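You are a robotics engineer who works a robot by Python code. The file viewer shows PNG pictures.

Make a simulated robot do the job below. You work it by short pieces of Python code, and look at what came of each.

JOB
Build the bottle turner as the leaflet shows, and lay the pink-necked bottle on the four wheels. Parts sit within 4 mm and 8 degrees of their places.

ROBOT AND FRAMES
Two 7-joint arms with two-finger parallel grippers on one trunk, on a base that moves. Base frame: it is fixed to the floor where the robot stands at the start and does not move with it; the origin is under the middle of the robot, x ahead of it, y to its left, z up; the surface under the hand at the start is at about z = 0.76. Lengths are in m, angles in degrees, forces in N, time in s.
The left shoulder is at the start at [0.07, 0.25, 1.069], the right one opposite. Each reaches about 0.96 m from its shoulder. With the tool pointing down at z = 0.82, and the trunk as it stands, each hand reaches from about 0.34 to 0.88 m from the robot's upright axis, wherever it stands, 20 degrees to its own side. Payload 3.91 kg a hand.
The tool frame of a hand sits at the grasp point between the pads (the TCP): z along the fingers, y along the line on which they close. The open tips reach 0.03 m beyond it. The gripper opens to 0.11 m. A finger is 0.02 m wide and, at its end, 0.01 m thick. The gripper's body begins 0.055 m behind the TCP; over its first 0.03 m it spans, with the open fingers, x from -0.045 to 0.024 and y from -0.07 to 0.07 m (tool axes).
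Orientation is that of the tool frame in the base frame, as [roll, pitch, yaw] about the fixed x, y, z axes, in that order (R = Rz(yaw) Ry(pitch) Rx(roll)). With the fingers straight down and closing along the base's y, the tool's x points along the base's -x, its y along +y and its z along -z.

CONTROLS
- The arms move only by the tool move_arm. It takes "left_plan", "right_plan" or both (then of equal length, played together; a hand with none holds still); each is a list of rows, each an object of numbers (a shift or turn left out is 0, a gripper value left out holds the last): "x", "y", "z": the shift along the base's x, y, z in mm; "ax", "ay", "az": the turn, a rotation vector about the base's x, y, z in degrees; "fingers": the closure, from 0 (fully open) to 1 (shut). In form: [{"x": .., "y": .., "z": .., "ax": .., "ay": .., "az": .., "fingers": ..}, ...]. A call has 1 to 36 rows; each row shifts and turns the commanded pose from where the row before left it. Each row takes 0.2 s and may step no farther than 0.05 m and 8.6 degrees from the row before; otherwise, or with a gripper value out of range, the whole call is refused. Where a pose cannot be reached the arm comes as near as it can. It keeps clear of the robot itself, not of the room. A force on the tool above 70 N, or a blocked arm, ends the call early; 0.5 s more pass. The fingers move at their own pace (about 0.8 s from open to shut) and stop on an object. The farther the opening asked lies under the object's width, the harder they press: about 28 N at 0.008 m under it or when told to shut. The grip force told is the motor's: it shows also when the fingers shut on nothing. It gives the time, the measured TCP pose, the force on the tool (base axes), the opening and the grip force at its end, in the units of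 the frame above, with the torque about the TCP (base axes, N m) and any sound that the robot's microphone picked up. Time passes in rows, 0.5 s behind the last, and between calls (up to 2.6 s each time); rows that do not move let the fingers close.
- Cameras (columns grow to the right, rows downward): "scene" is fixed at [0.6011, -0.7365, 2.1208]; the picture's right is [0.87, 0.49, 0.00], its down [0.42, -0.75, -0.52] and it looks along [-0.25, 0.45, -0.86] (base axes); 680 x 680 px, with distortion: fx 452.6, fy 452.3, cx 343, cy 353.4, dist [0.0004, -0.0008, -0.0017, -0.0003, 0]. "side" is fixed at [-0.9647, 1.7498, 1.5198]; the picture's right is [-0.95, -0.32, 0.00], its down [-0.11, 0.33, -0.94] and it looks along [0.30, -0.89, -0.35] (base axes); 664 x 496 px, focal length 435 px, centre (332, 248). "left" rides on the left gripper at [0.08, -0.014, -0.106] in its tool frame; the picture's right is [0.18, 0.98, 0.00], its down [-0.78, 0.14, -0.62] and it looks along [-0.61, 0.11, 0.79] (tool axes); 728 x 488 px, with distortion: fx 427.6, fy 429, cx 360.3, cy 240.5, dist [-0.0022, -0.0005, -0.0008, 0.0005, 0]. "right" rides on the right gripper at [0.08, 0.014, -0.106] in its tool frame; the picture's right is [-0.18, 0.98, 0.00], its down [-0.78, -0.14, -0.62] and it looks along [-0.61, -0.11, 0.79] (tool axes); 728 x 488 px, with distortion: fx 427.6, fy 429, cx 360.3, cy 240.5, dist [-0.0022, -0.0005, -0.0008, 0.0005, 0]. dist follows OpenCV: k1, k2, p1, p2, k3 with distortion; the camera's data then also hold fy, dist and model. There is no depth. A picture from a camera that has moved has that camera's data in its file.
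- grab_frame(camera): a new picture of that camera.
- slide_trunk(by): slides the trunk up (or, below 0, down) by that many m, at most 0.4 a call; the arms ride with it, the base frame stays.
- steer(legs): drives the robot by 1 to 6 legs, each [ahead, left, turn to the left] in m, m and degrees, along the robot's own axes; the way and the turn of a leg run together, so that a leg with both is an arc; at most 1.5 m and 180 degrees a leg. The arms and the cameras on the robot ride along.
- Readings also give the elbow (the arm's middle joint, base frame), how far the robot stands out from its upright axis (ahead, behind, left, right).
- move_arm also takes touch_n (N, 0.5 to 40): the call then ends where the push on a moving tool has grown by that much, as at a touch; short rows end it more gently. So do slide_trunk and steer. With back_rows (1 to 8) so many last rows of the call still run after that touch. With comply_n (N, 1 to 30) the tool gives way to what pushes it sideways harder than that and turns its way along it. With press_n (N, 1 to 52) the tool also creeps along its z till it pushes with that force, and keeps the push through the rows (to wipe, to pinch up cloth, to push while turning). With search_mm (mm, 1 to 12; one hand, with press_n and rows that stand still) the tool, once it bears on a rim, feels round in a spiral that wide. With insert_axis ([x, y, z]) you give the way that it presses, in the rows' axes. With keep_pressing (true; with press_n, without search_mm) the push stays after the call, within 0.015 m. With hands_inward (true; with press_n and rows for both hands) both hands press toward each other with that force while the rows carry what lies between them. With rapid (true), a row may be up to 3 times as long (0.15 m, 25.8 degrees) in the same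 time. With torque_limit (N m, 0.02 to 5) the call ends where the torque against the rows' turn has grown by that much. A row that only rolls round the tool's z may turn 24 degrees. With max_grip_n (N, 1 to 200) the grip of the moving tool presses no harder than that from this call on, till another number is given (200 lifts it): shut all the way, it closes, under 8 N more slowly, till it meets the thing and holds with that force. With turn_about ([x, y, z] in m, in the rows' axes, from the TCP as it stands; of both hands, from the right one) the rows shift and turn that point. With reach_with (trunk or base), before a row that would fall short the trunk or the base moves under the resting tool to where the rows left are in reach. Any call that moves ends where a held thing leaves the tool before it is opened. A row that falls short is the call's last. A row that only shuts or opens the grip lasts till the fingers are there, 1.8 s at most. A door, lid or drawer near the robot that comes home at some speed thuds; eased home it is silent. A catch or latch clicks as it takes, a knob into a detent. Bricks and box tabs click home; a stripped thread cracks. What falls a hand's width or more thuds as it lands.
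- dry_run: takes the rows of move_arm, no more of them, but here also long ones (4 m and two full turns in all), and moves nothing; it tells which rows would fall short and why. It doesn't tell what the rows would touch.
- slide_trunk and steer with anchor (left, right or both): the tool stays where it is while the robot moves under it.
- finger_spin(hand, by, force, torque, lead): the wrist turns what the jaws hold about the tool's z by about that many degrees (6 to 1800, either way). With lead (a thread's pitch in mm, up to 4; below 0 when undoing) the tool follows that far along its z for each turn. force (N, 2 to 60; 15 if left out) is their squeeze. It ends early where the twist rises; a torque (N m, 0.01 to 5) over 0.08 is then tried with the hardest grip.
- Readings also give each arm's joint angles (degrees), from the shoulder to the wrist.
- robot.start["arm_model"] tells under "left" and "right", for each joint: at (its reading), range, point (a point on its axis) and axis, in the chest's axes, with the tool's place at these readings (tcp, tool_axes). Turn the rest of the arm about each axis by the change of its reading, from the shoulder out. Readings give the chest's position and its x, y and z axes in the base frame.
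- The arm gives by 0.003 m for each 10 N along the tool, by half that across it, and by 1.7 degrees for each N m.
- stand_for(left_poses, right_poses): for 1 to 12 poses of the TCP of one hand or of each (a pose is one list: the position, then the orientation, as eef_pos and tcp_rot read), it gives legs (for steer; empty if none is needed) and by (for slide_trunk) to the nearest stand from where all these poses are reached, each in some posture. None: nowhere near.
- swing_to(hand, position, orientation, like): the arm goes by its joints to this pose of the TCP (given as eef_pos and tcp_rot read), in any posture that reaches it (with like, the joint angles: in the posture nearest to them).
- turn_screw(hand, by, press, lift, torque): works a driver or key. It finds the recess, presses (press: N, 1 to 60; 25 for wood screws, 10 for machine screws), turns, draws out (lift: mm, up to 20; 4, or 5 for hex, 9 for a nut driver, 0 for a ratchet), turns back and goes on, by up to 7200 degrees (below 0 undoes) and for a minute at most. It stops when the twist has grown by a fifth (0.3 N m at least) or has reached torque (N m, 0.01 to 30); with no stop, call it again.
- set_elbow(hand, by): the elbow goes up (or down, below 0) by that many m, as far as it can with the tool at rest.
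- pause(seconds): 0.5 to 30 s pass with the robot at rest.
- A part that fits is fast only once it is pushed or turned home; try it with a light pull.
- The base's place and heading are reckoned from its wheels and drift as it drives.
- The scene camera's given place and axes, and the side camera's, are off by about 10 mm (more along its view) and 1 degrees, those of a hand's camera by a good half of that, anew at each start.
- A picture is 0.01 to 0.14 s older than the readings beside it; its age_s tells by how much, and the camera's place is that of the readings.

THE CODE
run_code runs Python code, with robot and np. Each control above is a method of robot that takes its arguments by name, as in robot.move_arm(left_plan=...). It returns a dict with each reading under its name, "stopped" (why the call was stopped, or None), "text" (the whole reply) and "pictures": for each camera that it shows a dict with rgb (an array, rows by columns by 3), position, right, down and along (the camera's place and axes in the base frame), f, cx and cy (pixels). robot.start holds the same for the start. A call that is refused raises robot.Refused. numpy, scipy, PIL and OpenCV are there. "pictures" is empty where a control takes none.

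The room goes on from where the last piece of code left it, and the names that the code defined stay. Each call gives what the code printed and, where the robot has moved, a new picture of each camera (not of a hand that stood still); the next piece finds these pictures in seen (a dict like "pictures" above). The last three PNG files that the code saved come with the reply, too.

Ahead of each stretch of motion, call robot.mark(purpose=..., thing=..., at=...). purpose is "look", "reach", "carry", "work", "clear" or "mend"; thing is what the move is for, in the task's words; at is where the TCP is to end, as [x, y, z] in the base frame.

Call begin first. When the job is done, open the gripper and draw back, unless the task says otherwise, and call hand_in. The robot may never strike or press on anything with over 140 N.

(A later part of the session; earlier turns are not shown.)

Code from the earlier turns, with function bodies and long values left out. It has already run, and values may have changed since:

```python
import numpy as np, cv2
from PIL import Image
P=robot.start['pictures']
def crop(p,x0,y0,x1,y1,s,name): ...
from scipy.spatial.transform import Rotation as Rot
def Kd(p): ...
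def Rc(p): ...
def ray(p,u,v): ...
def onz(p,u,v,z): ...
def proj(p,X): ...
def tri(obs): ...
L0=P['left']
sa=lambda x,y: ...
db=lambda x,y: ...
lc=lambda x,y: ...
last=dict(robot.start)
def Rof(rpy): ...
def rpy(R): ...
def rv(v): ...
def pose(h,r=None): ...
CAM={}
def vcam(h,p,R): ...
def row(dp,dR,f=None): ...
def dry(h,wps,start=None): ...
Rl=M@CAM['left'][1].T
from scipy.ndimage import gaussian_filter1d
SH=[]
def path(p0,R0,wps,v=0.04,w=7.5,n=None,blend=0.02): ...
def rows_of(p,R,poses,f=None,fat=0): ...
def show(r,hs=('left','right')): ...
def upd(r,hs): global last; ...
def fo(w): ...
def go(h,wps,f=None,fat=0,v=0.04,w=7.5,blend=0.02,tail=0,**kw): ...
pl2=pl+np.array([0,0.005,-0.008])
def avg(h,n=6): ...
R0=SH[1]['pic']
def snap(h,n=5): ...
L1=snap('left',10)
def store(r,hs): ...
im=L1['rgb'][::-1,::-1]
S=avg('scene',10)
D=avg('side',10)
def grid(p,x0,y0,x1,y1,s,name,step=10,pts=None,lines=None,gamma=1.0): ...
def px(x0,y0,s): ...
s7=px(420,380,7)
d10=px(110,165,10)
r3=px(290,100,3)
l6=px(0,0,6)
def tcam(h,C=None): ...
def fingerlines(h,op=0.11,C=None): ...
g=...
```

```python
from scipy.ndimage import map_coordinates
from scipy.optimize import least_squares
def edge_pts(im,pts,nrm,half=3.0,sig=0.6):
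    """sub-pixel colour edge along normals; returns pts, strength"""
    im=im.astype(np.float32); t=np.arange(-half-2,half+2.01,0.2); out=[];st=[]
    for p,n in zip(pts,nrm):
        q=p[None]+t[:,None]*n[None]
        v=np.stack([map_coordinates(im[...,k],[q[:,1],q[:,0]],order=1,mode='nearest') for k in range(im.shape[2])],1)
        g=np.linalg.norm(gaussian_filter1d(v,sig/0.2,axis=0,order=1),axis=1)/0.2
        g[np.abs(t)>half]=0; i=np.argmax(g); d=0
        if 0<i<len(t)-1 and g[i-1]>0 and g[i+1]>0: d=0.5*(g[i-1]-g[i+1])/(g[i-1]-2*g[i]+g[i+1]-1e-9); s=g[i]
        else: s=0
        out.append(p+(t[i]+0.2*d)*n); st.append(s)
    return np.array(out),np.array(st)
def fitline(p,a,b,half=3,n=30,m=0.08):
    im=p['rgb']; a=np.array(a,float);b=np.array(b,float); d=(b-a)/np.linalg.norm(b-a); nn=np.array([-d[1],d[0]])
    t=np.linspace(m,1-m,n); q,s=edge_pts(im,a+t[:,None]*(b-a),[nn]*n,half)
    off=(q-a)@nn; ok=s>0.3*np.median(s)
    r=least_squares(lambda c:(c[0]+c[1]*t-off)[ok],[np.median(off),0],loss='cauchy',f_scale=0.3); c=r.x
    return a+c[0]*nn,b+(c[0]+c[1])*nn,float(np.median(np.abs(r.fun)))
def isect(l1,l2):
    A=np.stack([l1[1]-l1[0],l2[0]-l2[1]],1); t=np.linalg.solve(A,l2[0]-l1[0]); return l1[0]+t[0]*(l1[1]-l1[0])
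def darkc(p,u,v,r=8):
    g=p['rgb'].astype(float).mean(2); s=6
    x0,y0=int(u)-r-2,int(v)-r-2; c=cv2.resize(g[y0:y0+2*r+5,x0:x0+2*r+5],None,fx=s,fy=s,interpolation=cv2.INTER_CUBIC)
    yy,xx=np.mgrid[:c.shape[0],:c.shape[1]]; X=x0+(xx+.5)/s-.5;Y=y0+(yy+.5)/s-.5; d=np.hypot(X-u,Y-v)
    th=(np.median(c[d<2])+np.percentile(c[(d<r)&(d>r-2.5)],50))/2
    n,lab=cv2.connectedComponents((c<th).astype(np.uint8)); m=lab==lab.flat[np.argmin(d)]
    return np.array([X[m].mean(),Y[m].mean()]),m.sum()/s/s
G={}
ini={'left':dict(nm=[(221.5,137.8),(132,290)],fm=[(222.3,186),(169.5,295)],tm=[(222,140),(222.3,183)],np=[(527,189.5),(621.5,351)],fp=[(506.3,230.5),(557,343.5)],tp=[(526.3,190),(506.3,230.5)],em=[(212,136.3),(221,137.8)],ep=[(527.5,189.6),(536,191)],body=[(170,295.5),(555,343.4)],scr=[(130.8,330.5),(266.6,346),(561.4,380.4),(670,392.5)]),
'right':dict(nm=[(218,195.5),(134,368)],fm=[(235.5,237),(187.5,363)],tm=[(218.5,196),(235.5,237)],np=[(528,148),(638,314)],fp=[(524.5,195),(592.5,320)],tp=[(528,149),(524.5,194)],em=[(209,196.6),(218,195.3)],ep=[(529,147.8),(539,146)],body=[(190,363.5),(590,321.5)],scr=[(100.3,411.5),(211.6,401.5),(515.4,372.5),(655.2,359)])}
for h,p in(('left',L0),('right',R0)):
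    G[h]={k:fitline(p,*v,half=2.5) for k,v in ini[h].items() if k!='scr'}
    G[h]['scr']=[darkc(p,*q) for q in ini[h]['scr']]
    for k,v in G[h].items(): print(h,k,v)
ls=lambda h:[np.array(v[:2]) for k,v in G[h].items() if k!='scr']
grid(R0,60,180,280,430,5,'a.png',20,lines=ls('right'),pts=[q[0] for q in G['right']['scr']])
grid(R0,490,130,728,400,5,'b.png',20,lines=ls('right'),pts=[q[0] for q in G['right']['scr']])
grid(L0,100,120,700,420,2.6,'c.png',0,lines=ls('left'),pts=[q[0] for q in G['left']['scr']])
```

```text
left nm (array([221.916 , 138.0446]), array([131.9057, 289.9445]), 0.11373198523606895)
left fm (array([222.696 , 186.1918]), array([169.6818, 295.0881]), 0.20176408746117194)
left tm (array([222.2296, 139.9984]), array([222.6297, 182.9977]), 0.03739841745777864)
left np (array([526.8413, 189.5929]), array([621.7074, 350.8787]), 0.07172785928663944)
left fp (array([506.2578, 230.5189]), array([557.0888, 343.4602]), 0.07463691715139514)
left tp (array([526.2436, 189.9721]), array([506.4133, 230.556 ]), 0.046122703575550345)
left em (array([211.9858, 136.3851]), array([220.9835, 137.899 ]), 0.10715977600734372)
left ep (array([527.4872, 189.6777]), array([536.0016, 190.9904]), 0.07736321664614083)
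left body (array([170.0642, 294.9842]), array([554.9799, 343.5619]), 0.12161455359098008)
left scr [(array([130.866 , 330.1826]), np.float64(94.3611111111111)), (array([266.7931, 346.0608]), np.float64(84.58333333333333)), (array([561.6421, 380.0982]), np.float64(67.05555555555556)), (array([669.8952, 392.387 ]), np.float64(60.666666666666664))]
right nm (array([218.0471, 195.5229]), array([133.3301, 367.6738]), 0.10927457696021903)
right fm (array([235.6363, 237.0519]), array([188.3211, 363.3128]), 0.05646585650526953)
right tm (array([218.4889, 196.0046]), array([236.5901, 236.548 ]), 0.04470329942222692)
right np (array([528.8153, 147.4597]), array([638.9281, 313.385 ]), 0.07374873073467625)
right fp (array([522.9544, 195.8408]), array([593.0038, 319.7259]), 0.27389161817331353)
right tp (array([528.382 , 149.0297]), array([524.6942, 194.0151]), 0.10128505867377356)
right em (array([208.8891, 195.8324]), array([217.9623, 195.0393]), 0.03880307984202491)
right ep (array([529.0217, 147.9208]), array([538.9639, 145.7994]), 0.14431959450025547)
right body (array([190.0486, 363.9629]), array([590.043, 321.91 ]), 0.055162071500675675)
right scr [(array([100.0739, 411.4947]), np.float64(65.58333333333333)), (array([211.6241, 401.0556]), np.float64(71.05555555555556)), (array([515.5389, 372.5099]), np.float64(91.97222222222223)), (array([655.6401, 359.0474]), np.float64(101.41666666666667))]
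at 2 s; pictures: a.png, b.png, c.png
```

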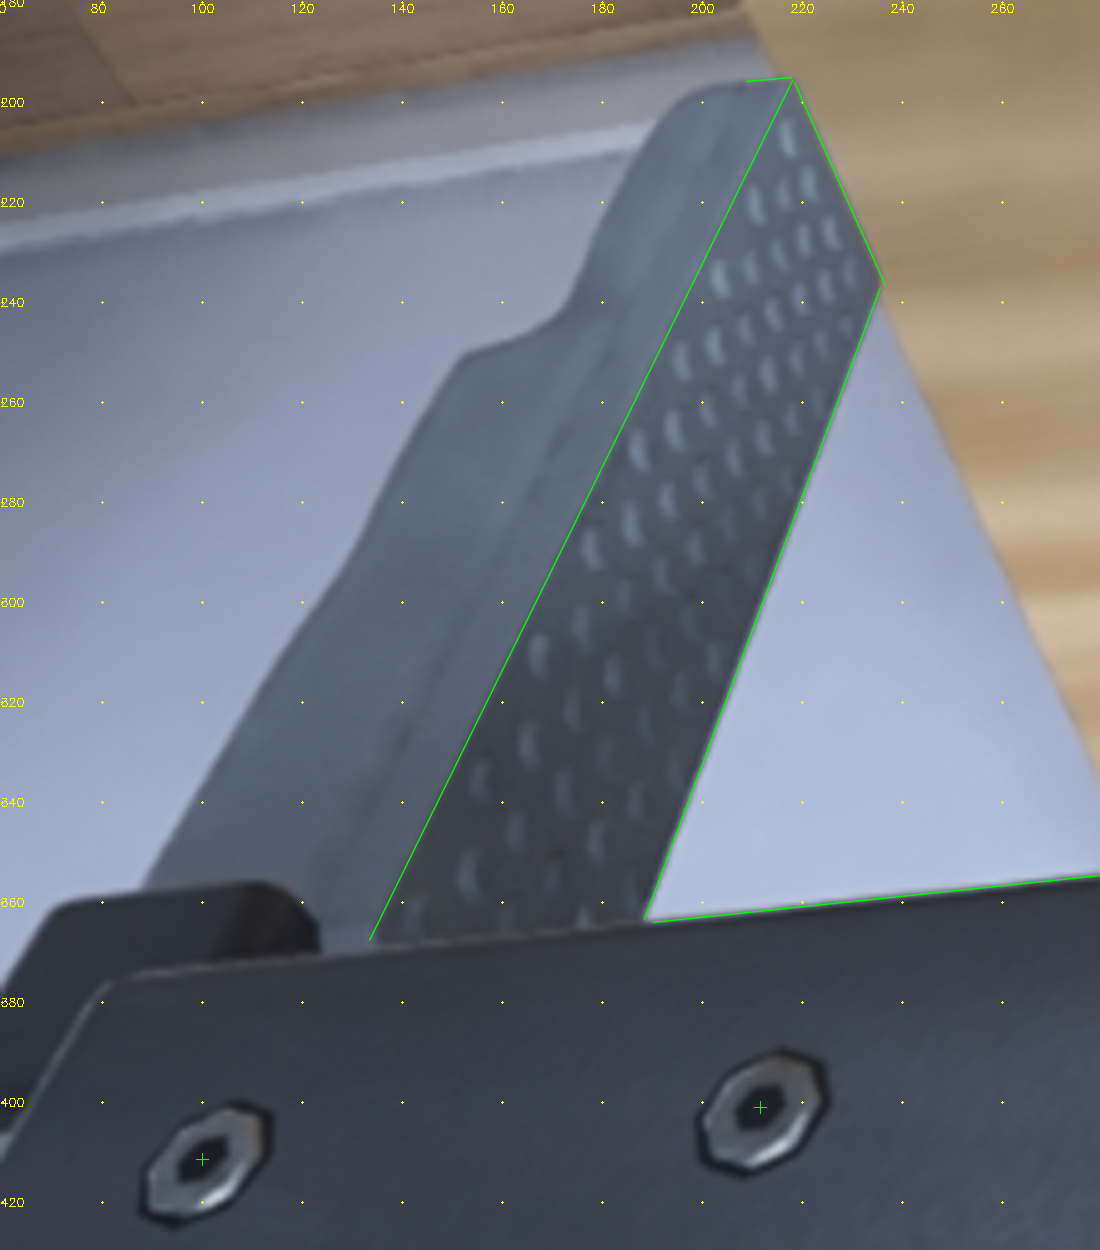

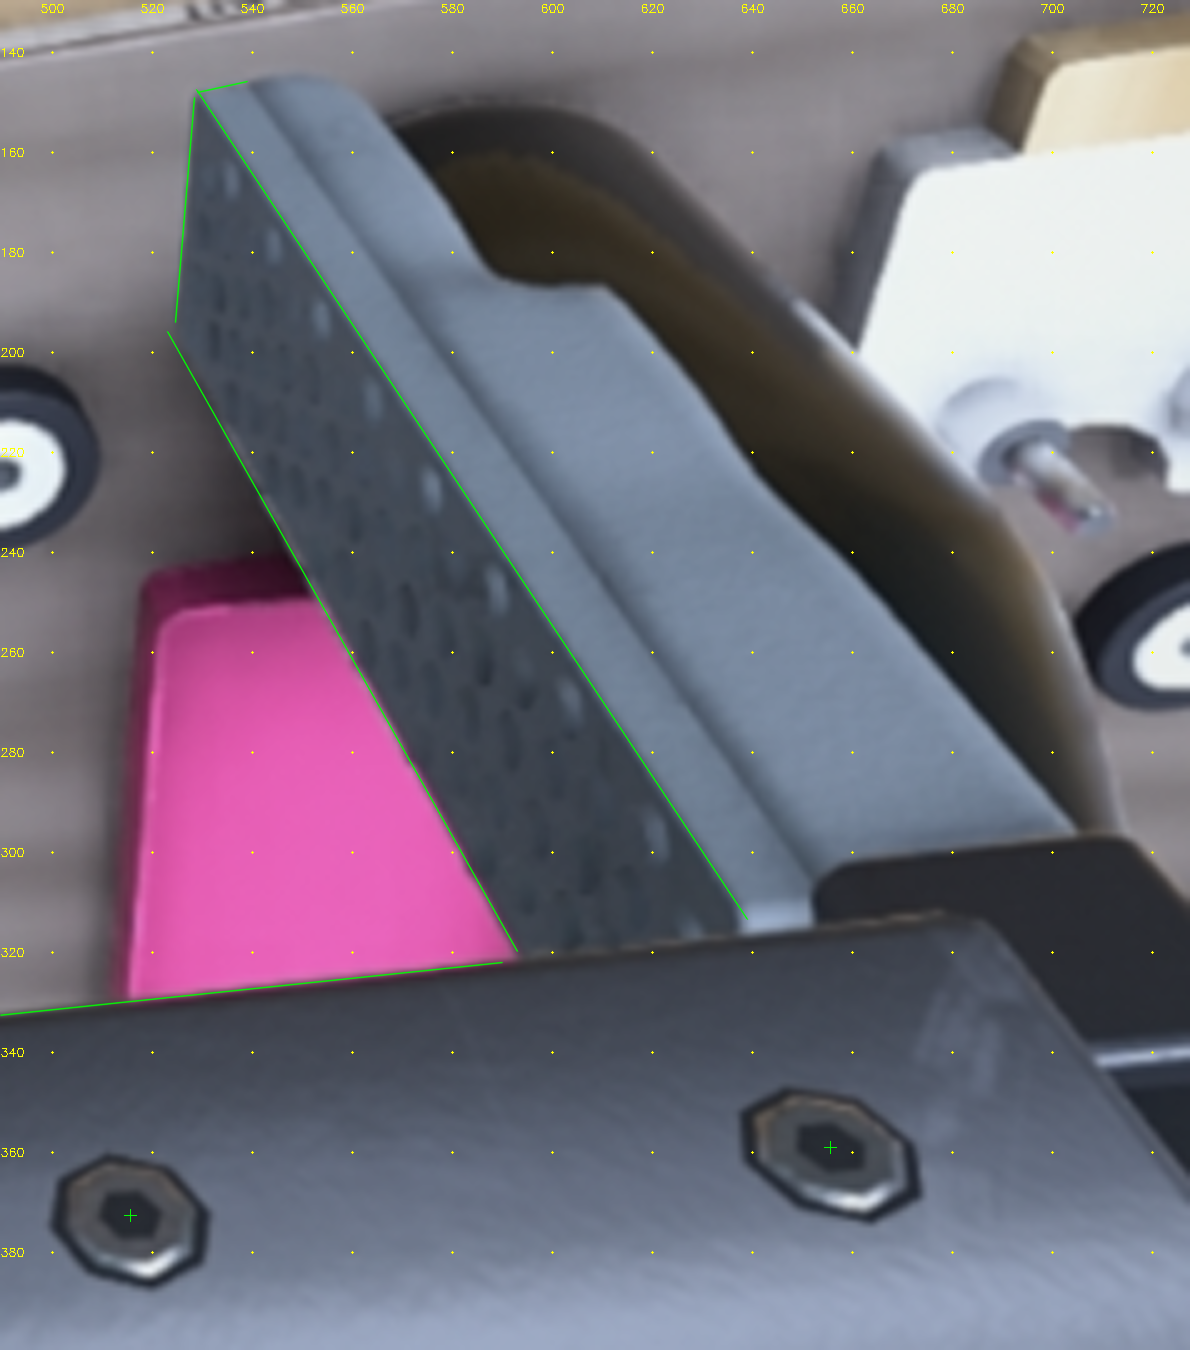

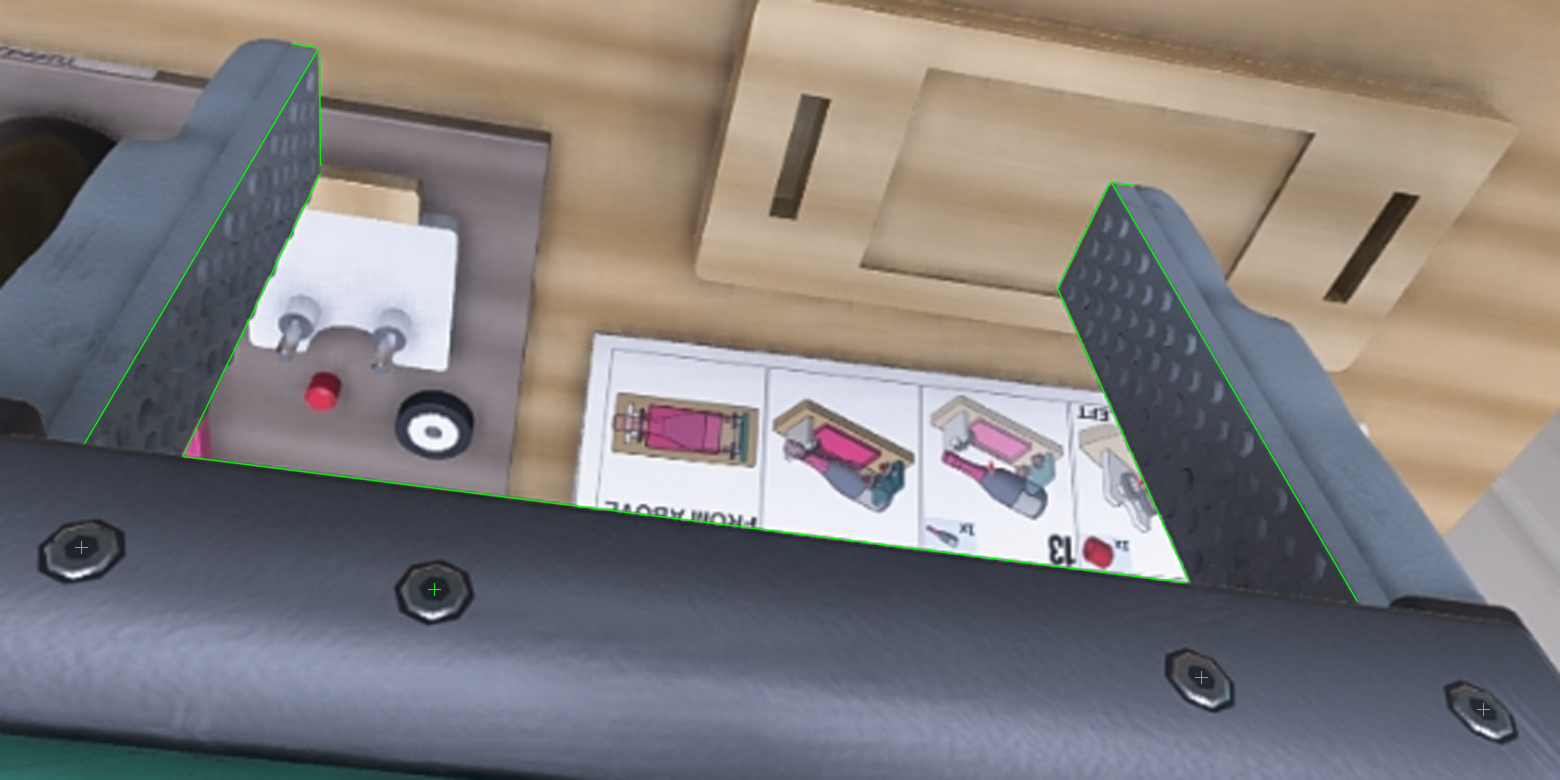

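```python
G['right']['fp']=fitline(R0,(556,254),(592,319),half=2)
G['left']['fm']=fitline(L0,(221,190),(195,243),half=2)
def ortho(M):
    u,s,vt=np.linalg.svd(M); return u@vt
NOM={'left':(np.array([0.0803,-0.0144,-0.1057]),ortho(np.array([[0.1797,0.9837,0],[-0.7752,0.1416,-0.6165],[-0.6065,0.1108,0.7875]]).T)),
     'right':(np.array([0.0803,0.0144,-0.1057]),ortho(np.array([[-0.1797,0.9837,0],[-0.7752,-0.1416,-0.6165],[-0.6065,-0.1108,0.7875]]).T))}
def mount(h,x): return (NOM[h][0]+x[:3]*1e-3, rv(x[3:6])@NOM[h][1])
def ldist(c,A,B,pts):
    a,b=proj(c,[A,B]); d=(b-a)/np.linalg.norm(b-a); return (np.array(pts)-a)@np.array([-d[1],d[0]])
def gres(x):
    w,w2,zt,sx,sz,y1,y2,bz,hy=x[12:21]*1e-3; r=[]
    for i,h in enumerate(('left','right')):
        c=tcam(h,mount(h,x[6*i:6*i+6])); g=G[h]
        for s,k in((-1,'m'),(1,'p')):
            y=s*hy
            r+=list(ldist(c,[w,y,zt],[w2,y,-0.04],g['n'+k][:2])/0.3)
            r+=list(ldist(c,[-w,y,zt],[-w2,y,-0.04],g['f'+k][:2])/0.5)
            r+=list(ldist(c,[w,y,zt],[-w,y,zt],g['t'+k][:2])/0.3)
            r+=list(ldist(c,[w,y,zt],[w,y+s*0.003,zt],g['e'+k][:2])/0.3)
        r+=list(ldist(c,[0.024,-0.05,bz],[0.024,0.05,bz],g['body'][:2])/0.2)
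        r+=list(((proj(c,[[sx,-y2,sz],[sx,-y1,sz],[sx,y1,sz],[sx,y2,sz]])-np.array([q[0] for q in g['scr']]))/0.15).ravel())
        r+=list(x[6*i:6*i+3]/5)+list(x[6*i+3:6*i+6]/0.6)
    r+=[(zt-0.03)/0.001,(w-0.01)/0.001,(w2-w)/0.002,(hy-0.055)/0.0002,(sx-0.0245)/0.002]
    return np.array(r)
x0=np.r_[np.zeros(12),10,10,30,24.5,-62,25,45,-55,55]
sol=least_squares(gres,x0,loss='soft_l1'); xg=sol.x
sd=np.sqrt(np.diag(np.linalg.inv(sol.jac.T@sol.jac)))
print(xg[:6],xg[6:12],xg[12:]);print(sd); print(np.round(sol.fun,1))
```

```text
[-1.0396 -5.893  -0.1739 -0.0099  0.0423 -0.1918] [ 3.2958 -3.3313  3.2685  0.3439 -0.4362 -0.5228] [  9.5763   9.6706  29.8966  23.4584 -63.4232  24.7529  45.1164 -55.8927  55.1067]
[0.41   0.1532 1.1383 0.0319 0.1309 0.0409 0.4231 0.1035 1.1345 0.0264 0.1389 0.039  0.1089 0.104  0.9778 0.2367 1.0553 0.1318 0.2375 1.0243 0.2365]
[ 0.3 -0.3  0.1 -0.  -0.9 -0.2  0.3  0.4 -0.  -0.3  0.3 -0.2  0.5 -0.   0.5  0.2  1.7  2.5  0.3  0.3 -0.1  0.3 -0.2  0.2  0.1  0.4 -0.2 -1.2 -0.
 -0.   0.1 -0.3 -1.1 -0.   0.3  0.7  0.8  0.8  0.5 -1.4 -1.4 -0.2  0.3 -0.   0.   0.6  0.8 -1.2 -1.5 -1.4 -0.3 -0.3  0.   0.3  0.  -0.6 -0.  -0.6
  0.7 -0.7  0.7  0.6 -0.7 -0.9 -0.1 -0.4  0.   0.5 -0.5]
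at 2 s; pictures: none, as the robot has not moved
```

```python
CAM={'left':mount('left',xg[:6]),'right':mount('right',xg[6:12])}
def tool_from_pic(h,pic):
    R=Rc(pic)@NOM[h][1].T; return pic['position']-R@NOM[h][0],R
def tpose(s):
    p,R=tool_from_pic(s['h'],s['pic']); return (p+s['p'])/2,ortho(R+s['R'])
def C(i):
    s=SH[i]; c=vcam(s['h'],*s.get('fit',tpose(s))); c['rgb']=s['pic']['rgb']; return c
for s in SH:
    p,R=tool_from_pic(s['h'],s['pic']); print((p-s['p'])*1e3,Rot.from_matrix(R@s['R'].T).as_rotvec(degrees=True))
c0,c1,c2=C(0),C(1),C(2)
pts={}
def T(n,obs):
    X,e=tri(obs); pts[n]=X; print(n,X,e)
T('wA',[(c0,266.2,285.7),(c2,*l6(876,455)),(c1,727,259.2)])
T('wR2',[(c0,53,204.5),(c1,*r3(600,374))])
T('pin1',[(c0,208.6,256.3),(c2,*l6(168,287)),(c1,709.5,233)])
T('pin2',[(c0,245.5,261.5),(c2,*l6(463,285))])
T('cA',[(c0,223,273),(c2,*l6(505,398))])
T('cR',[(c0,11,147.5),(c1,*r3(508,213))])
T('leafBR',[(c0,*lc(447,370)[1:]),(c2,*l6(1183,55))])
T('wtabR',[(c1,695,160.5),(c0,206.5,198.8)])
zt=0.780
pts['wR1']=onz(c1,*r3(217,356),zt); pts['wB']=onz(c2,*l6(846,819),zt); pts['cB']=onz(c2,*l6(1042,778),0.782)
pts['matR']=onz(c1,*r3(55,210),0.768);pts['matL']=onz(c0,*lc(404,188)[1:],0.768)
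for n in('wR1','wB','cB','matR','matL'):print(n,pts[n])
print('tray L1',[onz(c2,*l6(*a),0.780) for a in [(575,872),(135,872),(0,265)]])
print('tray R',[onz(c1,*r3(*a),0.780) for a in [(693,457),(677,690)]])
print('tray bottom',onz(c2,*l6(588,812),0.768),onz(c1,517,243.5,0.768))
for n,q in dict(sR=[(645,140),(673,144),(641,261),(614,258)],sL=[(1217,235),(1240,238),(1169,341),(1146,338)],rec=[(768,115),(1140,178),(702,305)]).items():
    print(n); print(np.array([onz(c0,*lc(*a)[1:],0.782) for a in q]))
```

```text
[ 0.2495 -0.4469  0.1689] [-0.0697 -0.1723 -0.0019]
[ 0.0478  1.7193 -0.6316] [ 0.0191 -0.0094  0.0601]
[-0.9904 -0.0569  0.1479] [ 0.0758 -0.0946  0.1579]
wA [0.7621 0.0065 0.7788] [0.0013, 0.0008, 0.0007]
wR2 [ 0.6728 -0.2442  0.7803] [0.0003, 0.0003]
pin1 [ 0.6873 -0.0567  0.8171] [0.0003, 0.0007, 0.0005]
pin2 [ 0.6879 -0.0138  0.8168] [0.0003, 0.0003]
cA [ 0.7436 -0.0488  0.7836] [0.0002, 0.0002]
cR [ 0.6068 -0.2723  0.7781] [0.0006, 0.0006]
leafBR [0.6929 0.0829 0.7635] [0.0006, 0.0006]
wtabR [ 0.6301 -0.0663  0.7829] [0.0004, 0.0004]
wR1 [ 0.644  -0.3687  0.78  ]
wB [ 0.8683 -0.0495  0.78  ]
cB [0.8514 0.0003 0.782 ]
matR [ 0.5886 -0.411   0.768 ]
matL [0.5862 0.0485 0.768 ]
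tray L1 [array([ 0.8877, -0.1196,  0.78  ]), array([ 0.8875, -0.2184,  0.78  ]), array([ 0.7188, -0.1177,  0.78  ])]
tray R [array([ 0.7145, -0.2115,  0.78  ]), array([ 0.841 , -0.2106,  0.78  ])]
tray bottom [ 0.882  -0.1162  0.768 ] [ 0.7127 -0.2121  0.768 ]
sR
[[0.5361 0.1481 0.782 ]
 [0.5357 0.1605 0.782 ]
 [0.5963 0.1617 0.782 ]
 [0.597  0.149  0.782 ]]
sL
[[0.5347 0.418  0.782 ]
 [0.5343 0.4294 0.782 ]
 [0.5945 0.4296 0.782 ]
 [0.5948 0.4175 0.782 ]]
rec
[[0.5153 0.1965 0.782 ]
 [0.5142 0.3677 0.782 ]
 [0.6153 0.1968 0.782 ]]
at 2 s; pictures: none, as the robot has not moved
```

```python
def adj(p,x):
    c=dict(p); c['position']=p['position']+x[:3]*1e-3; c['right'],c['down'],c['along']=(rv(x[3:6])@Rc(p)).T; return c
def resect(p,X,uv,sp=12,sr=1):
    f=lambda x:np.r_[((proj(adj(p,x),X)-uv)/0.5).ravel(),x[:3]/sp,x[3:]/sr]
    s=least_squares(f,np.zeros(6),loss='soft_l1'); print(s.x,np.round(s.fun[:-6]*.5,1)); return s.x
X=[pts['wA'],pts['wR2'],pts['wR1'],pts['cA'],pts['cR'],pts['cB'],pts['leafBR'],pts['matR'],pts['matL'],[0.5663,0.1548,0.782],[0.5646,0.4236,0.782]]
uv=[s7(582,249),s7(187,633),sa(161,1050)[1:],s7(507,338),sa(168,909)[1:],s7(772,354),s7(493,70),sa(67,1071)[1:],s7(255,30),sa(335,460)[1:],sa(442,243)[1:]]
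xS=resect(S,np.array(X),np.array(uv)); SC=adj(S,xS)
X=[pts['wA'],pts['cA'],pts['cR'],pts['leafBR'],pts['matL'],pts['matR'],[0.5663,0.1548,0.782],[0.5646,0.4236,0.782]]
uv=[d10(228,713),d10(328,672),d10(797,592),d10(233,803),d10(447,792),d10(958,557),d10(328,837),db(537,528)[1:]]
xD=resect(D,np.array(X),np.array(uv)); DC=adj(D,xD)
T('btop',[(SC,*s7(357,175)),(DC,*d10(545,145))])
pts['c4']=onz(DC,*d10(402,548),0.782); print(pts['c4'])
print('bottle bottom near edge R',onz(c1,593,151,0.769),'L',onz(c0,115,164.5,0.769))
print('table corners',onz(SC,331,511,0.76),onz(SC,470.5,260,0.76),onz(DC,93,295,0.76))
print('cabinet',onz(DC,121,446,0),onz(DC,241,321,0),onz(SC,341,553,0))
print('robot rim',[onz(SC,372,385,z) for z in(0.22,0.26)],onz(SC,330,338,0.24))
T('leafTL',[(SC,*sa(880,113)[1:]),(DC,*db(82,208)[1:])])
print('shelf',onz(SC,645,141,1.35),onz(SC,450,680,1.35),onz(DC,229,113,1.35))
# hand camera body and motor
p,R=tpose(SH[2]); X,e=tri([(SC,443.5,248),(DC,*d10(400,200))]); print('cam body',R.T@(X-p),e)
grid(SC,420,190,520,310,8,'a.png'); grid(P['scene'],385,220,475,330,8,'b.png'); grid(P['side'],145,130,230,195,12,'c.png')
```

```text
[ 2.0067 -0.1925  1.2778 -0.4394  0.0169  0.4446] [ 0.3  0.9  0.  -0.1  0.2  0.1 -0.1 -0.9  0.5  0.7  0.2  0.1 -0.5  0.3 -0.4 -0.8 -0.1 -0.6 -0.1  0.2 -0.  -0.1]
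[-0.0569  7.5174 -2.0645 -0.2564  0.0923  0.1653] [ 0.  -0.2  0.   0.4 -0.3  0.6  0.  -0.6  0.  -0.1  0.3 -0.3  0.  -0.1 -0.1  0.5]
btop [ 0.6463 -0.1597  1.0611] [0.0006, 0.0006]
[ 0.8827 -0.2699  0.782 ]
bottle bottom near edge R [ 0.6131 -0.1502  0.769 ] L [ 0.6127 -0.1702  0.769 ]
table corners [ 0.4299 -0.5132  0.76  ] [0.4257 0.5956 0.76  ] [0.4146 0.6047 0.76  ]
cabinet [0.4332 0.6039 0.    ] [ 0.4968 -0.572   0.    ] [ 0.4598 -0.5188  0.    ]
robot rim [array([0.2398, 0.164 , 0.22  ]), array([0.2474, 0.1451, 0.26  ])] [-0.0581  0.2829  0.24  ]
leafTL [0.8293 0.5071 1.0229] [0.0003, 0.0003]
shelf [0.7601 0.6593 1.35  ] [ 0.7637 -0.7246  1.35  ] [ 0.8751 -1.2321  1.35  ]
cam body [ 0.0902 -0.0143 -0.1212] [0.0015, 0.0015]
at 2 s; pictures: a.png, b.png, c.png
```

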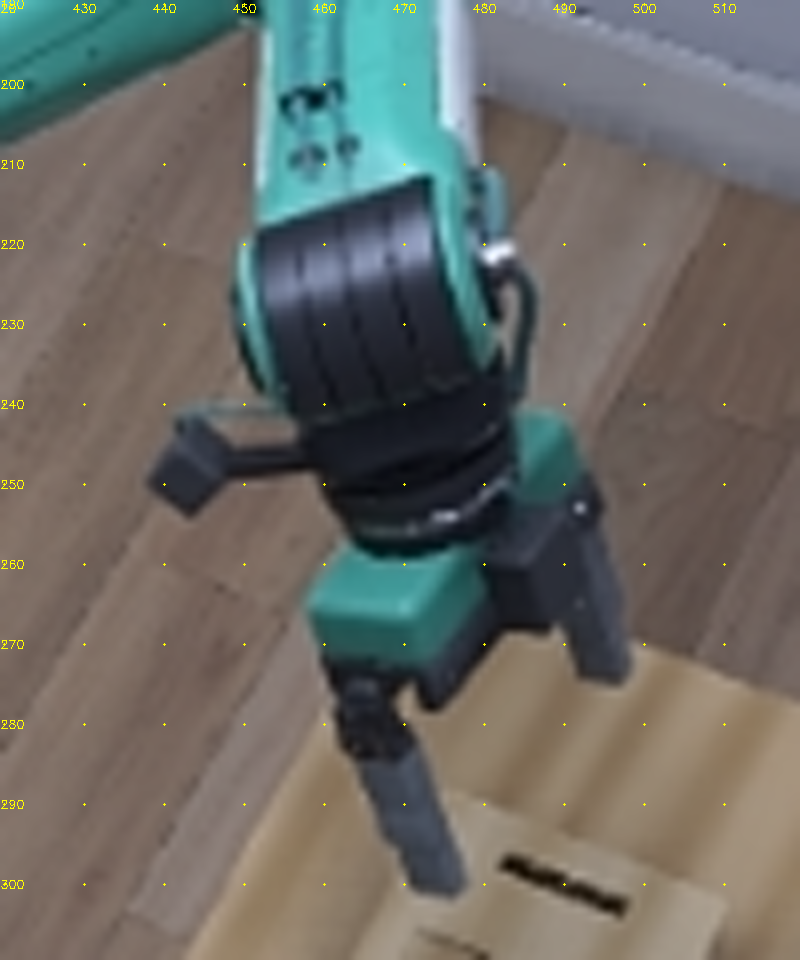

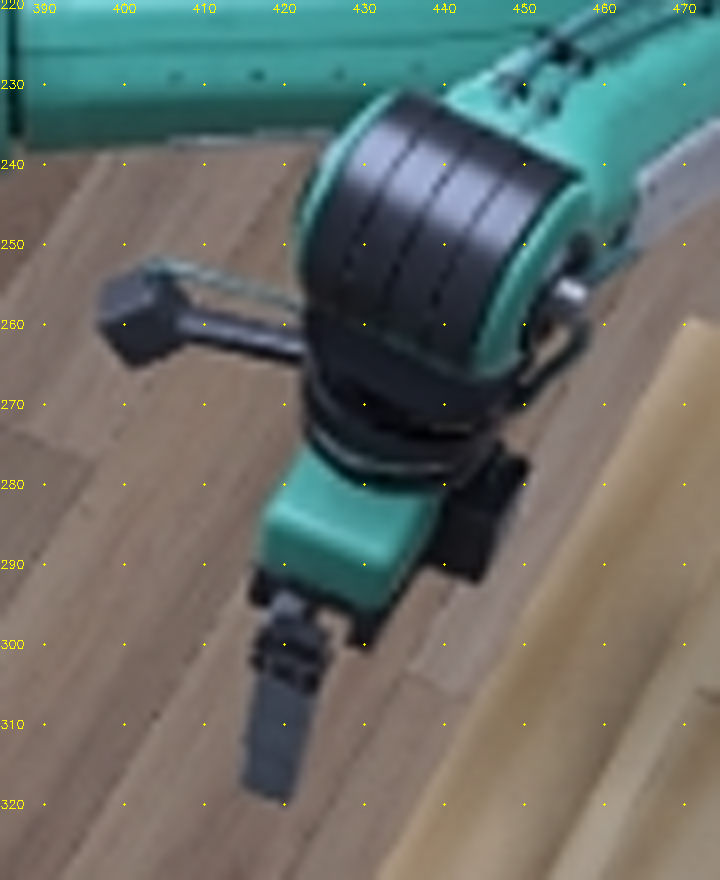

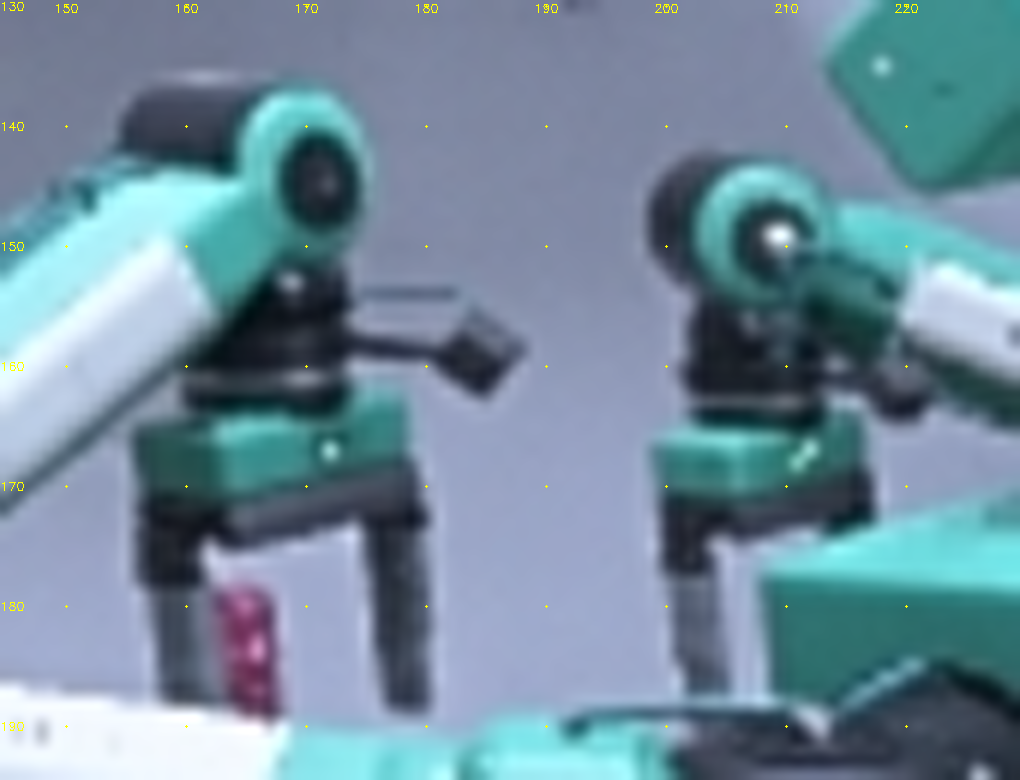

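```python
AM=robot.start['arm_model']
def rod(a,t):
    K=np.array([[0,-a[2],a[1]],[a[2],0,-a[0]],[-a[1],a[0],0]]); return np.eye(3)+np.sin(t)*K+(1-np.cos(t))*K@K
AMn={h:dict(at=np.array(m['at']),rg=np.array(m['range']),pt=np.array(m['point']),ax=np.array(m['axis'])/np.linalg.norm(m['axis'],axis=1)[:,None],tcp=np.array(m['tcp']),R=ortho(np.array(m['tool_axes']).T)) for h,m in AM.items()}
def chest(r=None):
    r=r or last; return np.array(r['chest position'],float),ortho(np.array(r['chest axes']).T)
def fk(h,q,ch):
    m=AMn[h]; R=ch[1].copy(); t=ch[0].copy(); J=[];A=[]
    for i in range(7):
        J.append(R@m['pt'][i]+t); A.append(R@m['ax'][i])
        Q=rod(m['ax'][i],np.radians(q[i]-m['at'][i])); t=t+R@(m['pt'][i]-Q@m['pt'][i]); R=R@Q
    return R@m['tcp']+t,R@m['R'],np.array(J),np.array(A)
def ik(h,q,p,R,ch,it=25,mid=0.02):
    q=np.array(q,float); rg=AMn[h]['rg']
    for k in range(it):
        a,Q,J,A=fk(h,q,ch); e=np.r_[p-a,0.3*Rot.from_matrix(R@Q.T).as_rotvec()]
        Jm=np.vstack([np.cross(A,a-J).T,0.3*A.T]); Ji=Jm.T@np.linalg.inv(Jm@Jm.T+1e-5*np.eye(6))
        g=np.radians(np.clip(rg[:,0]+12-q,0,None)-np.clip(q-rg[:,1]+12,0,None))*(0.5 if k<it-6 else 0)
        dq=Ji@e+(np.eye(7)-Ji@Jm)@g; dq*=min(1,0.2/np.abs(dq).max()) if np.abs(dq).max()>0 else 1
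        q=np.clip(q+np.degrees(dq),rg[:,0],rg[:,1])
        if np.abs(dq).max()<1e-4: break
    a,Q,J,A=fk(h,q,ch); return q,np.linalg.norm(np.r_[p-a,0.3*Rot.from_matrix(R@Q.T).as_rotvec()]),J
BOT=np.array([0.646,-0.160,0.769]); bottle_up=True
def hand_sph(h,op):
    s=-1 if h=='left' else 1
    L=[[0.09,s*0.016,-0.12,0.021],[0.06,s*.01,-0.125,0.008],[0,0,-0.135,0.038],[0,0,-0.19,0.05]]
    for y in(-0.052,-0.026,0,0.026,0.052):
        for x in(-0.014,0.014):
            for z in(-0.066,-0.095): L.append([x,y,z,0.014])
    for y in(-0.012,0.012):
        for z in(-0.07,-0.095): L.append([-0.035,y,z,0.014])
    for t in(-1,1):
        L+=[[0,t*(op/2+0.008),z,0.013] for z in(-0.06,-0.04,-0.02,0)]
    return np.array(L)
def spheres(h,p,R,J=None,op=0.11):
    L=hand_sph(h,op); Pp=np.c_[L[:,:3]@R.T+p,L[:,3]]
    if J is not None:
        t=np.linspace(0,1,10)[:,None]
        Pp=np.vstack([Pp,np.c_[J[3]+t*(J[5]-J[3]),0.06-0.015*t],np.c_[J[1]+t*(J[3]-J[1]),0.06+0*t]])
    return Pp
def clear(Pp):
    X,r=Pp[:,:3],Pp[:,3]; d={}
    if bottle_up:
        hz=np.linspace(0,0.295,30); rr=np.interp(hz,[0,0.11,0.15,0.2,0.24,0.295],[0.04,0.04,0.033,0.018,0.016,0.017])
        rho=np.linalg.norm(X[:,:2]-BOT[:2],axis=1)
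        d['bot']=(np.hypot(np.clip(rho[:,None]-rr,0,None),X[:,2:3]-BOT[2]-hz).min(1)-r).min()
    a=np.array([0.69,0.763]);b=np.array([0.832,1.025]); xz=X[:,[0,2]]; t=np.clip((xz-a)@(b-a)/((b-a)@(b-a)),0,1)
    d['leaf']=(np.hypot(np.linalg.norm(xz-a-t[:,None]*(b-a),axis=1),np.clip(np.abs(X[:,1]-0.294)-0.212,0,None))-r).min()
    d['tab']=(np.hypot(np.clip(0.425-X[:,0],0,None),np.clip(X[:,2]-0.782,0,None))-r).min()
    d['shelf']=(np.hypot(np.clip(0.76-X[:,0],0,None),np.clip(1.32-X[:,2],0,None))-r).min()
    return d
def sim(h,wps,q=None,ch=None,st=None,op=0.11,name='',blend=0.02):
    ch=ch or chest(); q=np.array(last[h+'_joint angles'] if q is None else q,float); p,R=st or pose(h)
    mn={};me=0
    for a,Q in path(p,R,wps,blend=blend):
        q,e,J=ik(h,q,a,Q,ch); me=max(me,e)
        for k,v in clear(spheres(h,a,Q,J,op)).items(): mn[k]=min(mn.get(k,9),v)
    print(f"{name:9s}{h[0]} q",np.round(q).astype(int),'elb',np.round(J[3],2),f'err {e*1e3:.0f}/{me*1e3:.0f}',{k:int(v*1e3) for k,v in mn.items()})
    return q
def ori(az,lean=0):
    """tool down, camera side toward azimuth az; lean>0: wrist leans toward the camera side"""
    return rv([0,0,az])@rv([0,lean,0])@np.diag([1.,-1,-1])
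def at(X,R,o=(0,0,0.024)): return (np.array(X,float)-R@np.array(o,float),R)
def up(w,dz): return (w[0]+np.array([0,0,dz]),w[1])
print(fk('left',last['left_joint angles'],chest())[0],pose('left')[0])
sim('left',[(pl2,Rl)],q=robot.start['left_joint angles'],st=pose('left',robot.start)); print(last['left_joint angles'])
def test(dx,dy,dz):
    print('----',dx,dy,dz); ch=chest(); ch=(ch[0]+[dx,dy,dz],ch[1])
    seq={'left':[('tray',at([0.81,-0.115,0.78],ori(180))),('trayP',at([0.614,0.27,0.788],ori(90))),('white',at([0.70,-0.035,0.778],ori(180,-35))),('whiteP',at([0.566,0.155,0.85],ori(90,55))),
      ('wA',at([0.762,0.006,0.776],ori(180,35))),('wAP',at([0.587,0.19,0.84],ori(270,-55))),('wB',at([0.866,-0.048,0.776],ori(165,35))),('wBP',at([0.545,0.19,0.84],ori(270,-55))),('cB',at([0.85,0,0.776],ori(180,35)))],
     'right':[('teal',at([0.79,-0.33,0.79],ori(-58,35))),('tealP',at([0.565,0.41,0.81],ori(90,-55))),('wR1',at([0.644,-0.369,0.776],ori(-60,35))),('wP',at([0.53,0.39,0.81],ori(90,-55))),('wR2',at([0.673,-0.244,0.776],ori(-70,35))),('wP',at([0.6,0.39,0.81],ori(90,-55))),('c4',at([0.883,-0.27,0.776],ori(-90,35)))]}
    for h,s in seq.items():
        q=None; st=pose(h)
        for n,w in s:
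            q=sim(h,[up(st,0.08),up(w,0.08),w],q,ch,st,0.06,n); st=w
test(0.10,0,0); test(0.10,0.0,0.07)
```

```text
[0.5227 0.2404 1.0691] [0.5271 0.241  1.0671]
         l q [104  56 -79 124  82 -94  56] elb [0.3  0.57 1.13] err 0/0 {'bot': 262, 'leaf': 267, 'tab': 265, 'shelf': 276}
[105.8, 56.5, -79.6, 124.5, 82.8, -93.4, 56.7]
---- 0.1 0 0
tray     l q [ 84 -11 -93  38  88 -85  50] elb [0.56 0.15 1.03] err 0/0 {'bot': 25, 'leaf': 69, 'tab': 9, 'shelf': 127}
trayP    l q [ 84  57 -93 115  83 -84 -32] elb [0.4  0.57 1.04] err 0/0 {'bot': 29, 'leaf': -5, 'tab': 17, 'shelf': 193}
white    l q [  87   -2 -106   47  124 -100   47] elb [0.57 0.22 1.04] err 0/0 {'bot': 57, 'leaf': 12, 'tab': 2, 'shelf': 207}
whiteP   l q [ 69  68 -82 121 122 -45 -58] elb [0.33 0.61 1.01] err 0/0 {'bot': 57, 'leaf': 23, 'tab': 18, 'shelf': 195}
wA       l q [ 80  19 -95  97  44 -78  85] elb [0.55 0.36 1.  ] err 0/0 {'bot': 65, 'leaf': 14, 'tab': 0, 'shelf': 268}
wAP      l q [ 49  67 -58 115 119 -56 120] elb [0.31 0.61 0.96] err 0/0 {'bot': 65, 'leaf': 15, 'tab': 16, 'shelf': 214}
wB       l q [ 78  10 -90  72  51 -63  55] elb [0.56 0.3  0.99] err 0/0 {'bot': 90, 'leaf': -4, 'tab': 0, 'shelf': 199}
wBP      l q [ 44  71 -55 122 118 -53 121] elb [0.28 0.62 0.97] err 0/0 {'bot': 90, 'leaf': 0, 'tab': 16, 'shelf': 203}
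cB       l q [ 78  14 -90  78  46 -72  72] elb [0.55 0.33 0.99] err 0/0 {'bot': 90, 'leaf': -9, 'tab': 0, 'shelf': 202}
teal     r q [  66   34  -49   49  -90  109 -172] elb [ 0.49 -0.46  0.94] err 608/608 {'bot': 136, 'leaf': 395, 'tab': 14, 'shelf': 136}
tealP    r q [  88  -17 -109   74  -88   17    1] elb [ 0.55 -0.12  1.05] err 0/916 {'bot': -45, 'leaf': 56, 'tab': 28, 'shelf': 213}
wR1      r q [  94   61 -114   85  -51   78   73] elb [ 0.38 -0.59  1.08] err 0/0 {'bot': -36, 'leaf': 99, 'tab': 0, 'shelf': 231}
wP       r q [  85  -13 -106   83 -109   21   19] elb [ 0.55 -0.14  1.03] err 0/0 {'bot': -21, 'leaf': 122, 'tab': 16, 'shelf': 225}
wR2      r q [ 83  54 -97  91 -59  69  97] elb [ 0.42 -0.56  1.04] err 0/0 {'bot': -47, 'leaf': 112, 'tab': 0, 'shelf': 241}
wP       r q [ 76 -12 -95  72 -93  29 -11] elb [ 0.55 -0.15  0.98] err 0/0 {'bot': -47, 'leaf': 60, 'tab': 16, 'shelf': 240}
c4       r q [ 81  30 -91  40 -55  76  92] elb [ 0.52 -0.44  1.01] err 0/0 {'bot': -49, 'leaf': 6, 'tab': 0, 'shelf': 231}
---- 0.1 0.0 0.07
tray     l q [ 78 -14 -93  32  84 -80  47] elb [0.54 0.14 1.06] err 0/0 {'bot': 25, 'leaf': 69, 'tab': 9, 'shelf': 127}
trayP    l q [ 79  55 -98 112  78 -77 -31] elb [0.41 0.57 1.09] err 0/0 {'bot': 29, 'leaf': -5, 'tab': 17, 'shelf': 190}
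white    l q [  77   -4  -99   40  113 -100   44] elb [0.56 0.2  1.05] err 0/0 {'bot': 57, 'leaf': 12, 'tab': 2, 'shelf': 207}
whiteP   l q [ 56  65 -77 117 117 -43 -63] elb [0.33 0.6  1.04] err 0/0 {'bot': 57, 'leaf': 27, 'tab': 18, 'shelf': 195}
wA       l q [ 64  18 -85  93  31 -79  78] elb [0.52 0.36 0.97] err 0/0 {'bot': 65, 'leaf': 14, 'tab': 0, 'shelf': 268}
wAP      l q [ 23  55 -32 111 105 -66 119] elb [0.28 0.57 0.92] err 0/0 {'bot': 65, 'leaf': 15, 'tab': 16, 'shelf': 214}
wB       l q [ 66   8 -80  67  39 -62  50] elb [0.54 0.29 0.98] err 0/0 {'bot': 90, 'leaf': -4, 'tab': 0, 'shelf': 199}
wBP      l q [ 16  58 -29 118 104 -63 120] elb [0.25 0.58 0.93] err 0/0 {'bot': 90, 'leaf': 0, 'tab': 16, 'shelf': 203}
cB       l q [ 66  12 -81  74  34 -71  67] elb [0.53 0.31 0.98] err 0/0 {'bot': 90, 'leaf': -9, 'tab': 0, 'shelf': 202}
teal     r q [  63   32  -52   43  -90  104 -172] elb [ 0.49 -0.45  0.99] err 640/640 {'bot': 136, 'leaf': 395, 'tab': 14, 'shelf': 136}
tealP    r q [  89  -23 -124   65 -164  -11 -172] elb [ 0.53 -0.08  1.12] err 533/820 {'bot': -46, 'leaf': 56, 'tab': 28, 'shelf': 174}
wR1      r q [ 122   44 -147   86 -164  -68 -139] elb [ 0.43 -0.52  1.28] err 359/523 {'bot': -36, 'leaf': 99, 'tab': 0, 'shelf': 87}
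wP       r q [  98  -23 -135   85 -164   20 -172] elb [ 0.53 -0.08  1.18] err 487/487 {'bot': -21, 'leaf': 122, 'tab': 16, 'shelf': 86}
wR2      r q [ 116   30 -147   91 -164  -49 -128] elb [ 0.49 -0.44  1.28] err 239/478 {'bot': -47, 'leaf': 112, 'tab': 0, 'shelf': 126}
wP       r q [  88  -21 -122   58 -164  -22 -172] elb [ 0.54 -0.09  1.12] err 549/549 {'bot': -47, 'leaf': 60, 'tab': 16, 'shelf': 126}
c4       r q [  90   18 -147   32 -164  -69 -110] elb [ 0.55 -0.37  1.12] err 105/541 {'bot': -29, 'leaf': 6, 'tab': 0, 'shelf': 121}
at 2 s; pictures: none, as the robot has not moved
```

```python
def test(dx,dy,dz):
    print('----',dx,dy,dz); ch=chest(); ch=(ch[0]+[dx,dy,dz],ch[1])
    A=np.array
    tray=at([0.81,-0.115,0.78],ori(180)); wh=at([0.70,-0.035,0.778],ori(180,-40)); whP=at([0.566,0.155,0.85],ori(90,50))
    teal=at([0.79,-0.33,0.79],ori(-58,38)); tp=at([0.565,0.41,0.81],ori(90,-52)); v1=(A([0.52,-0.33,0.92]),ori(20,0)); v2=(A([0.48,-0.03,0.92]),ori(70,-25))
    w1=at([0.644,-0.369,0.776],ori(-20,35)); wp=at([0.53,0.39,0.81],ori(90,-55)); w2=at([0.673,-0.244,0.776],ori(-70,35)); wp2=at([0.6,0.39,0.81],ori(90,-55));c4=at([0.883,-0.27,0.776],ori(-100,35))
    seq={'left':[('tray',[up(tray,.1),tray]),('white',[up(wh,.1),wh]),('whiteP',[up(wh,.1),up(whP,.05),whP])],
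     'right':[('teal',[(A([0.65,-0.38,0.98]),ori(70,0)),up(teal,.1),teal]),('tealP',[up(teal,.1),v1,v2,up(tp,.06),tp]),('w1',[up(tp,.06),v2,v1,up(w1,.08),w1]),('wp',[up(w1,.08),v1,v2,up(wp,.1),wp]),('w2',[up(wp,.1),v2,v1,up(w2,.08),w2]),('wp2',[up(w2,.08),v1,v2,up(wp2,.1),wp2]),('c4',[up(wp2,.1),v2,v1,up(c4,.08),c4])]}
    for h,s in seq.items():
        q=None; st=pose(h); st=(st[0]+[dx,dy,dz],st[1])
        for n,w in s:
            q=sim(h,w,q,ch,st,0.06,n); st=w[-1]
test(0.07,-0.03,0); test(0.075,0.0,0)
```

```text
---- 0.07 -0.03 0
tray     l q [ 84 -12 -91  31  86 -85  43] elb [0.52 0.12 1.03] err 0/0 {'bot': 25, 'leaf': 56, 'tab': 9, 'shelf': 130}
white    l q [  89   -8 -128   30  145 -105   33] elb [0.53 0.15 1.05] err 0/0 {'bot': 29, 'leaf': 33, 'tab': 1, 'shelf': 217}
whiteP   l q [  97   66 -112  116  133  -43  -66] elb [0.32 0.58 1.08] err 0/0 {'bot': 58, 'leaf': 33, 'tab': 16, 'shelf': 167}
teal     r q [  86   29 -105   35  -44   95   61] elb [ 0.5  -0.46  1.04] err 0/0 {'bot': 98, 'leaf': 386, 'tab': 13, 'shelf': 124}
tealP    r q [ 75 -21 -92  61 -93  35 -14] elb [ 0.49 -0.12  0.97] err 0/0 {'bot': 37, 'leaf': 92, 'tab': 29, 'shelf': 182}
w1       r q [  91   45 -110   73  -58   96   44] elb [ 0.44 -0.55  1.07] err 0/0 {'bot': 37, 'leaf': 100, 'tab': 0, 'shelf': 215}
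wp       r q [  74  -16  -94   72 -103   31   -2] elb [ 0.51 -0.15  0.97] err 0/0 {'bot': 39, 'leaf': 122, 'tab': 16, 'shelf': 215}
w2       r q [  86   48 -102   86  -55   67   96] elb [ 0.42 -0.56  1.05] err 0/0 {'bot': 40, 'leaf': 129, 'tab': 0, 'shelf': 219}
wp2      r q [ 73 -18 -89  59 -88  34 -24] elb [ 0.5  -0.14  0.96] err 0/0 {'bot': 30, 'leaf': 60, 'tab': 16, 'shelf': 219}
c4       r q [  86   26 -107   39  -41   66   99] elb [ 0.51 -0.44  1.04] err 0/0 {'bot': 29, 'leaf': 68, 'tab': 0, 'shelf': 195}
---- 0.075 0.0 0
tray     l q [ 84 -18 -91  23  86 -85  41] elb [0.52 0.11 1.03] err 0/0 {'bot': 25, 'leaf': 51, 'tab': 9, 'shelf': 130}
white    l q [  87  -12 -127   25  144 -107   34] elb [0.53 0.15 1.04] err 0/0 {'bot': 29, 'leaf': 32, 'tab': 1, 'shelf': 219}
whiteP   l q [  96   63 -111  117  129  -40  -61] elb [0.34 0.6  1.08] err 0/0 {'bot': 58, 'leaf': 33, 'tab': 16, 'shelf': 167}
teal     r q [  87   30 -109   34  -41   96   58] elb [ 0.5  -0.43  1.04] err 0/0 {'bot': 91, 'leaf': 386, 'tab': 13, 'shelf': 124}
tealP    r q [ 77 -16 -95  68 -94  33  -9] elb [ 0.51 -0.12  0.98] err 0/0 {'bot': 29, 'leaf': 92, 'tab': 29, 'shelf': 182}
w1       r q [  92   47 -112   72  -59   97   41] elb [ 0.43 -0.53  1.07] err 0/0 {'bot': 29, 'leaf': 100, 'tab': 0, 'shelf': 215}
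wp       r q [  78  -11  -98   79 -104   27    5] elb [ 0.52 -0.15  0.99] err 0/0 {'bot': 31, 'leaf': 122, 'tab': 16, 'shelf': 215}
w2       r q [  92   50 -110   86  -50   66   91] elb [ 0.42 -0.54  1.07] err 0/0 {'bot': 31, 'leaf': 129, 'tab': 0, 'shelf': 219}
wp2      r q [ 75 -12 -92  67 -89  32 -19] elb [ 0.52 -0.14  0.97] err 0/0 {'bot': 24, 'leaf': 60, 'tab': 16, 'shelf': 219}
c4       r q [  86   29 -107   38  -41   68   97] elb [ 0.5  -0.43  1.04] err 0/0 {'bot': 24, 'leaf': 68, 'tab': 0, 'shelf': 195}
at 2 s; pictures: none, as the robot has not moved
```

```python
robot.mark(purpose='reach',thing='pink tray',at=[0.81,-0.115,0.803])
r=upd(robot.steer(legs=[[0.07,-0.025,0]]),['left','right'])
snap('left');snap('right')
names=list(pts)
grid(C(3),0,0,728,350,2,'a.png',0,pts=proj(C(3),[pts[n] for n in names]))
grid(C(4),0,0,728,380,2,'b.png',0,pts=proj(C(4),[pts[n] for n in names if n!='btop']))
```

```text
t 4.2 stopped: None base [0.0707, -0.0227, 0.0] chest z 1.0684
  left [0.5945, 0.2154, 1.0671] [174.0, 29.4, 168.1] F [0.4, 0.4, -0.8] T [0.01, 0.0, 0.0] op 0.11 g 0.0 
    q [105.9, 56.6, -79.6, 124.7, 82.6, -93.3, 56.8] elb [0.368, 0.5489, 1.1327]
  right [0.5531, -0.3614, 1.0239] [179.9, -0.1, 180.0] F [0.2, 1.2, -0.1] T [-0.02, -0.04, 0.01] op 0.1103 g 0.1 
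    q [82.7, 62.3, -57.0, 115.7, -81.1, 115.2, -125.7] elb [0.3421, -0.621, 1.0559]
shot 3 left
shot 4 right
at 4 s; pictures: scene, right, left, side, a.png, b.png
```

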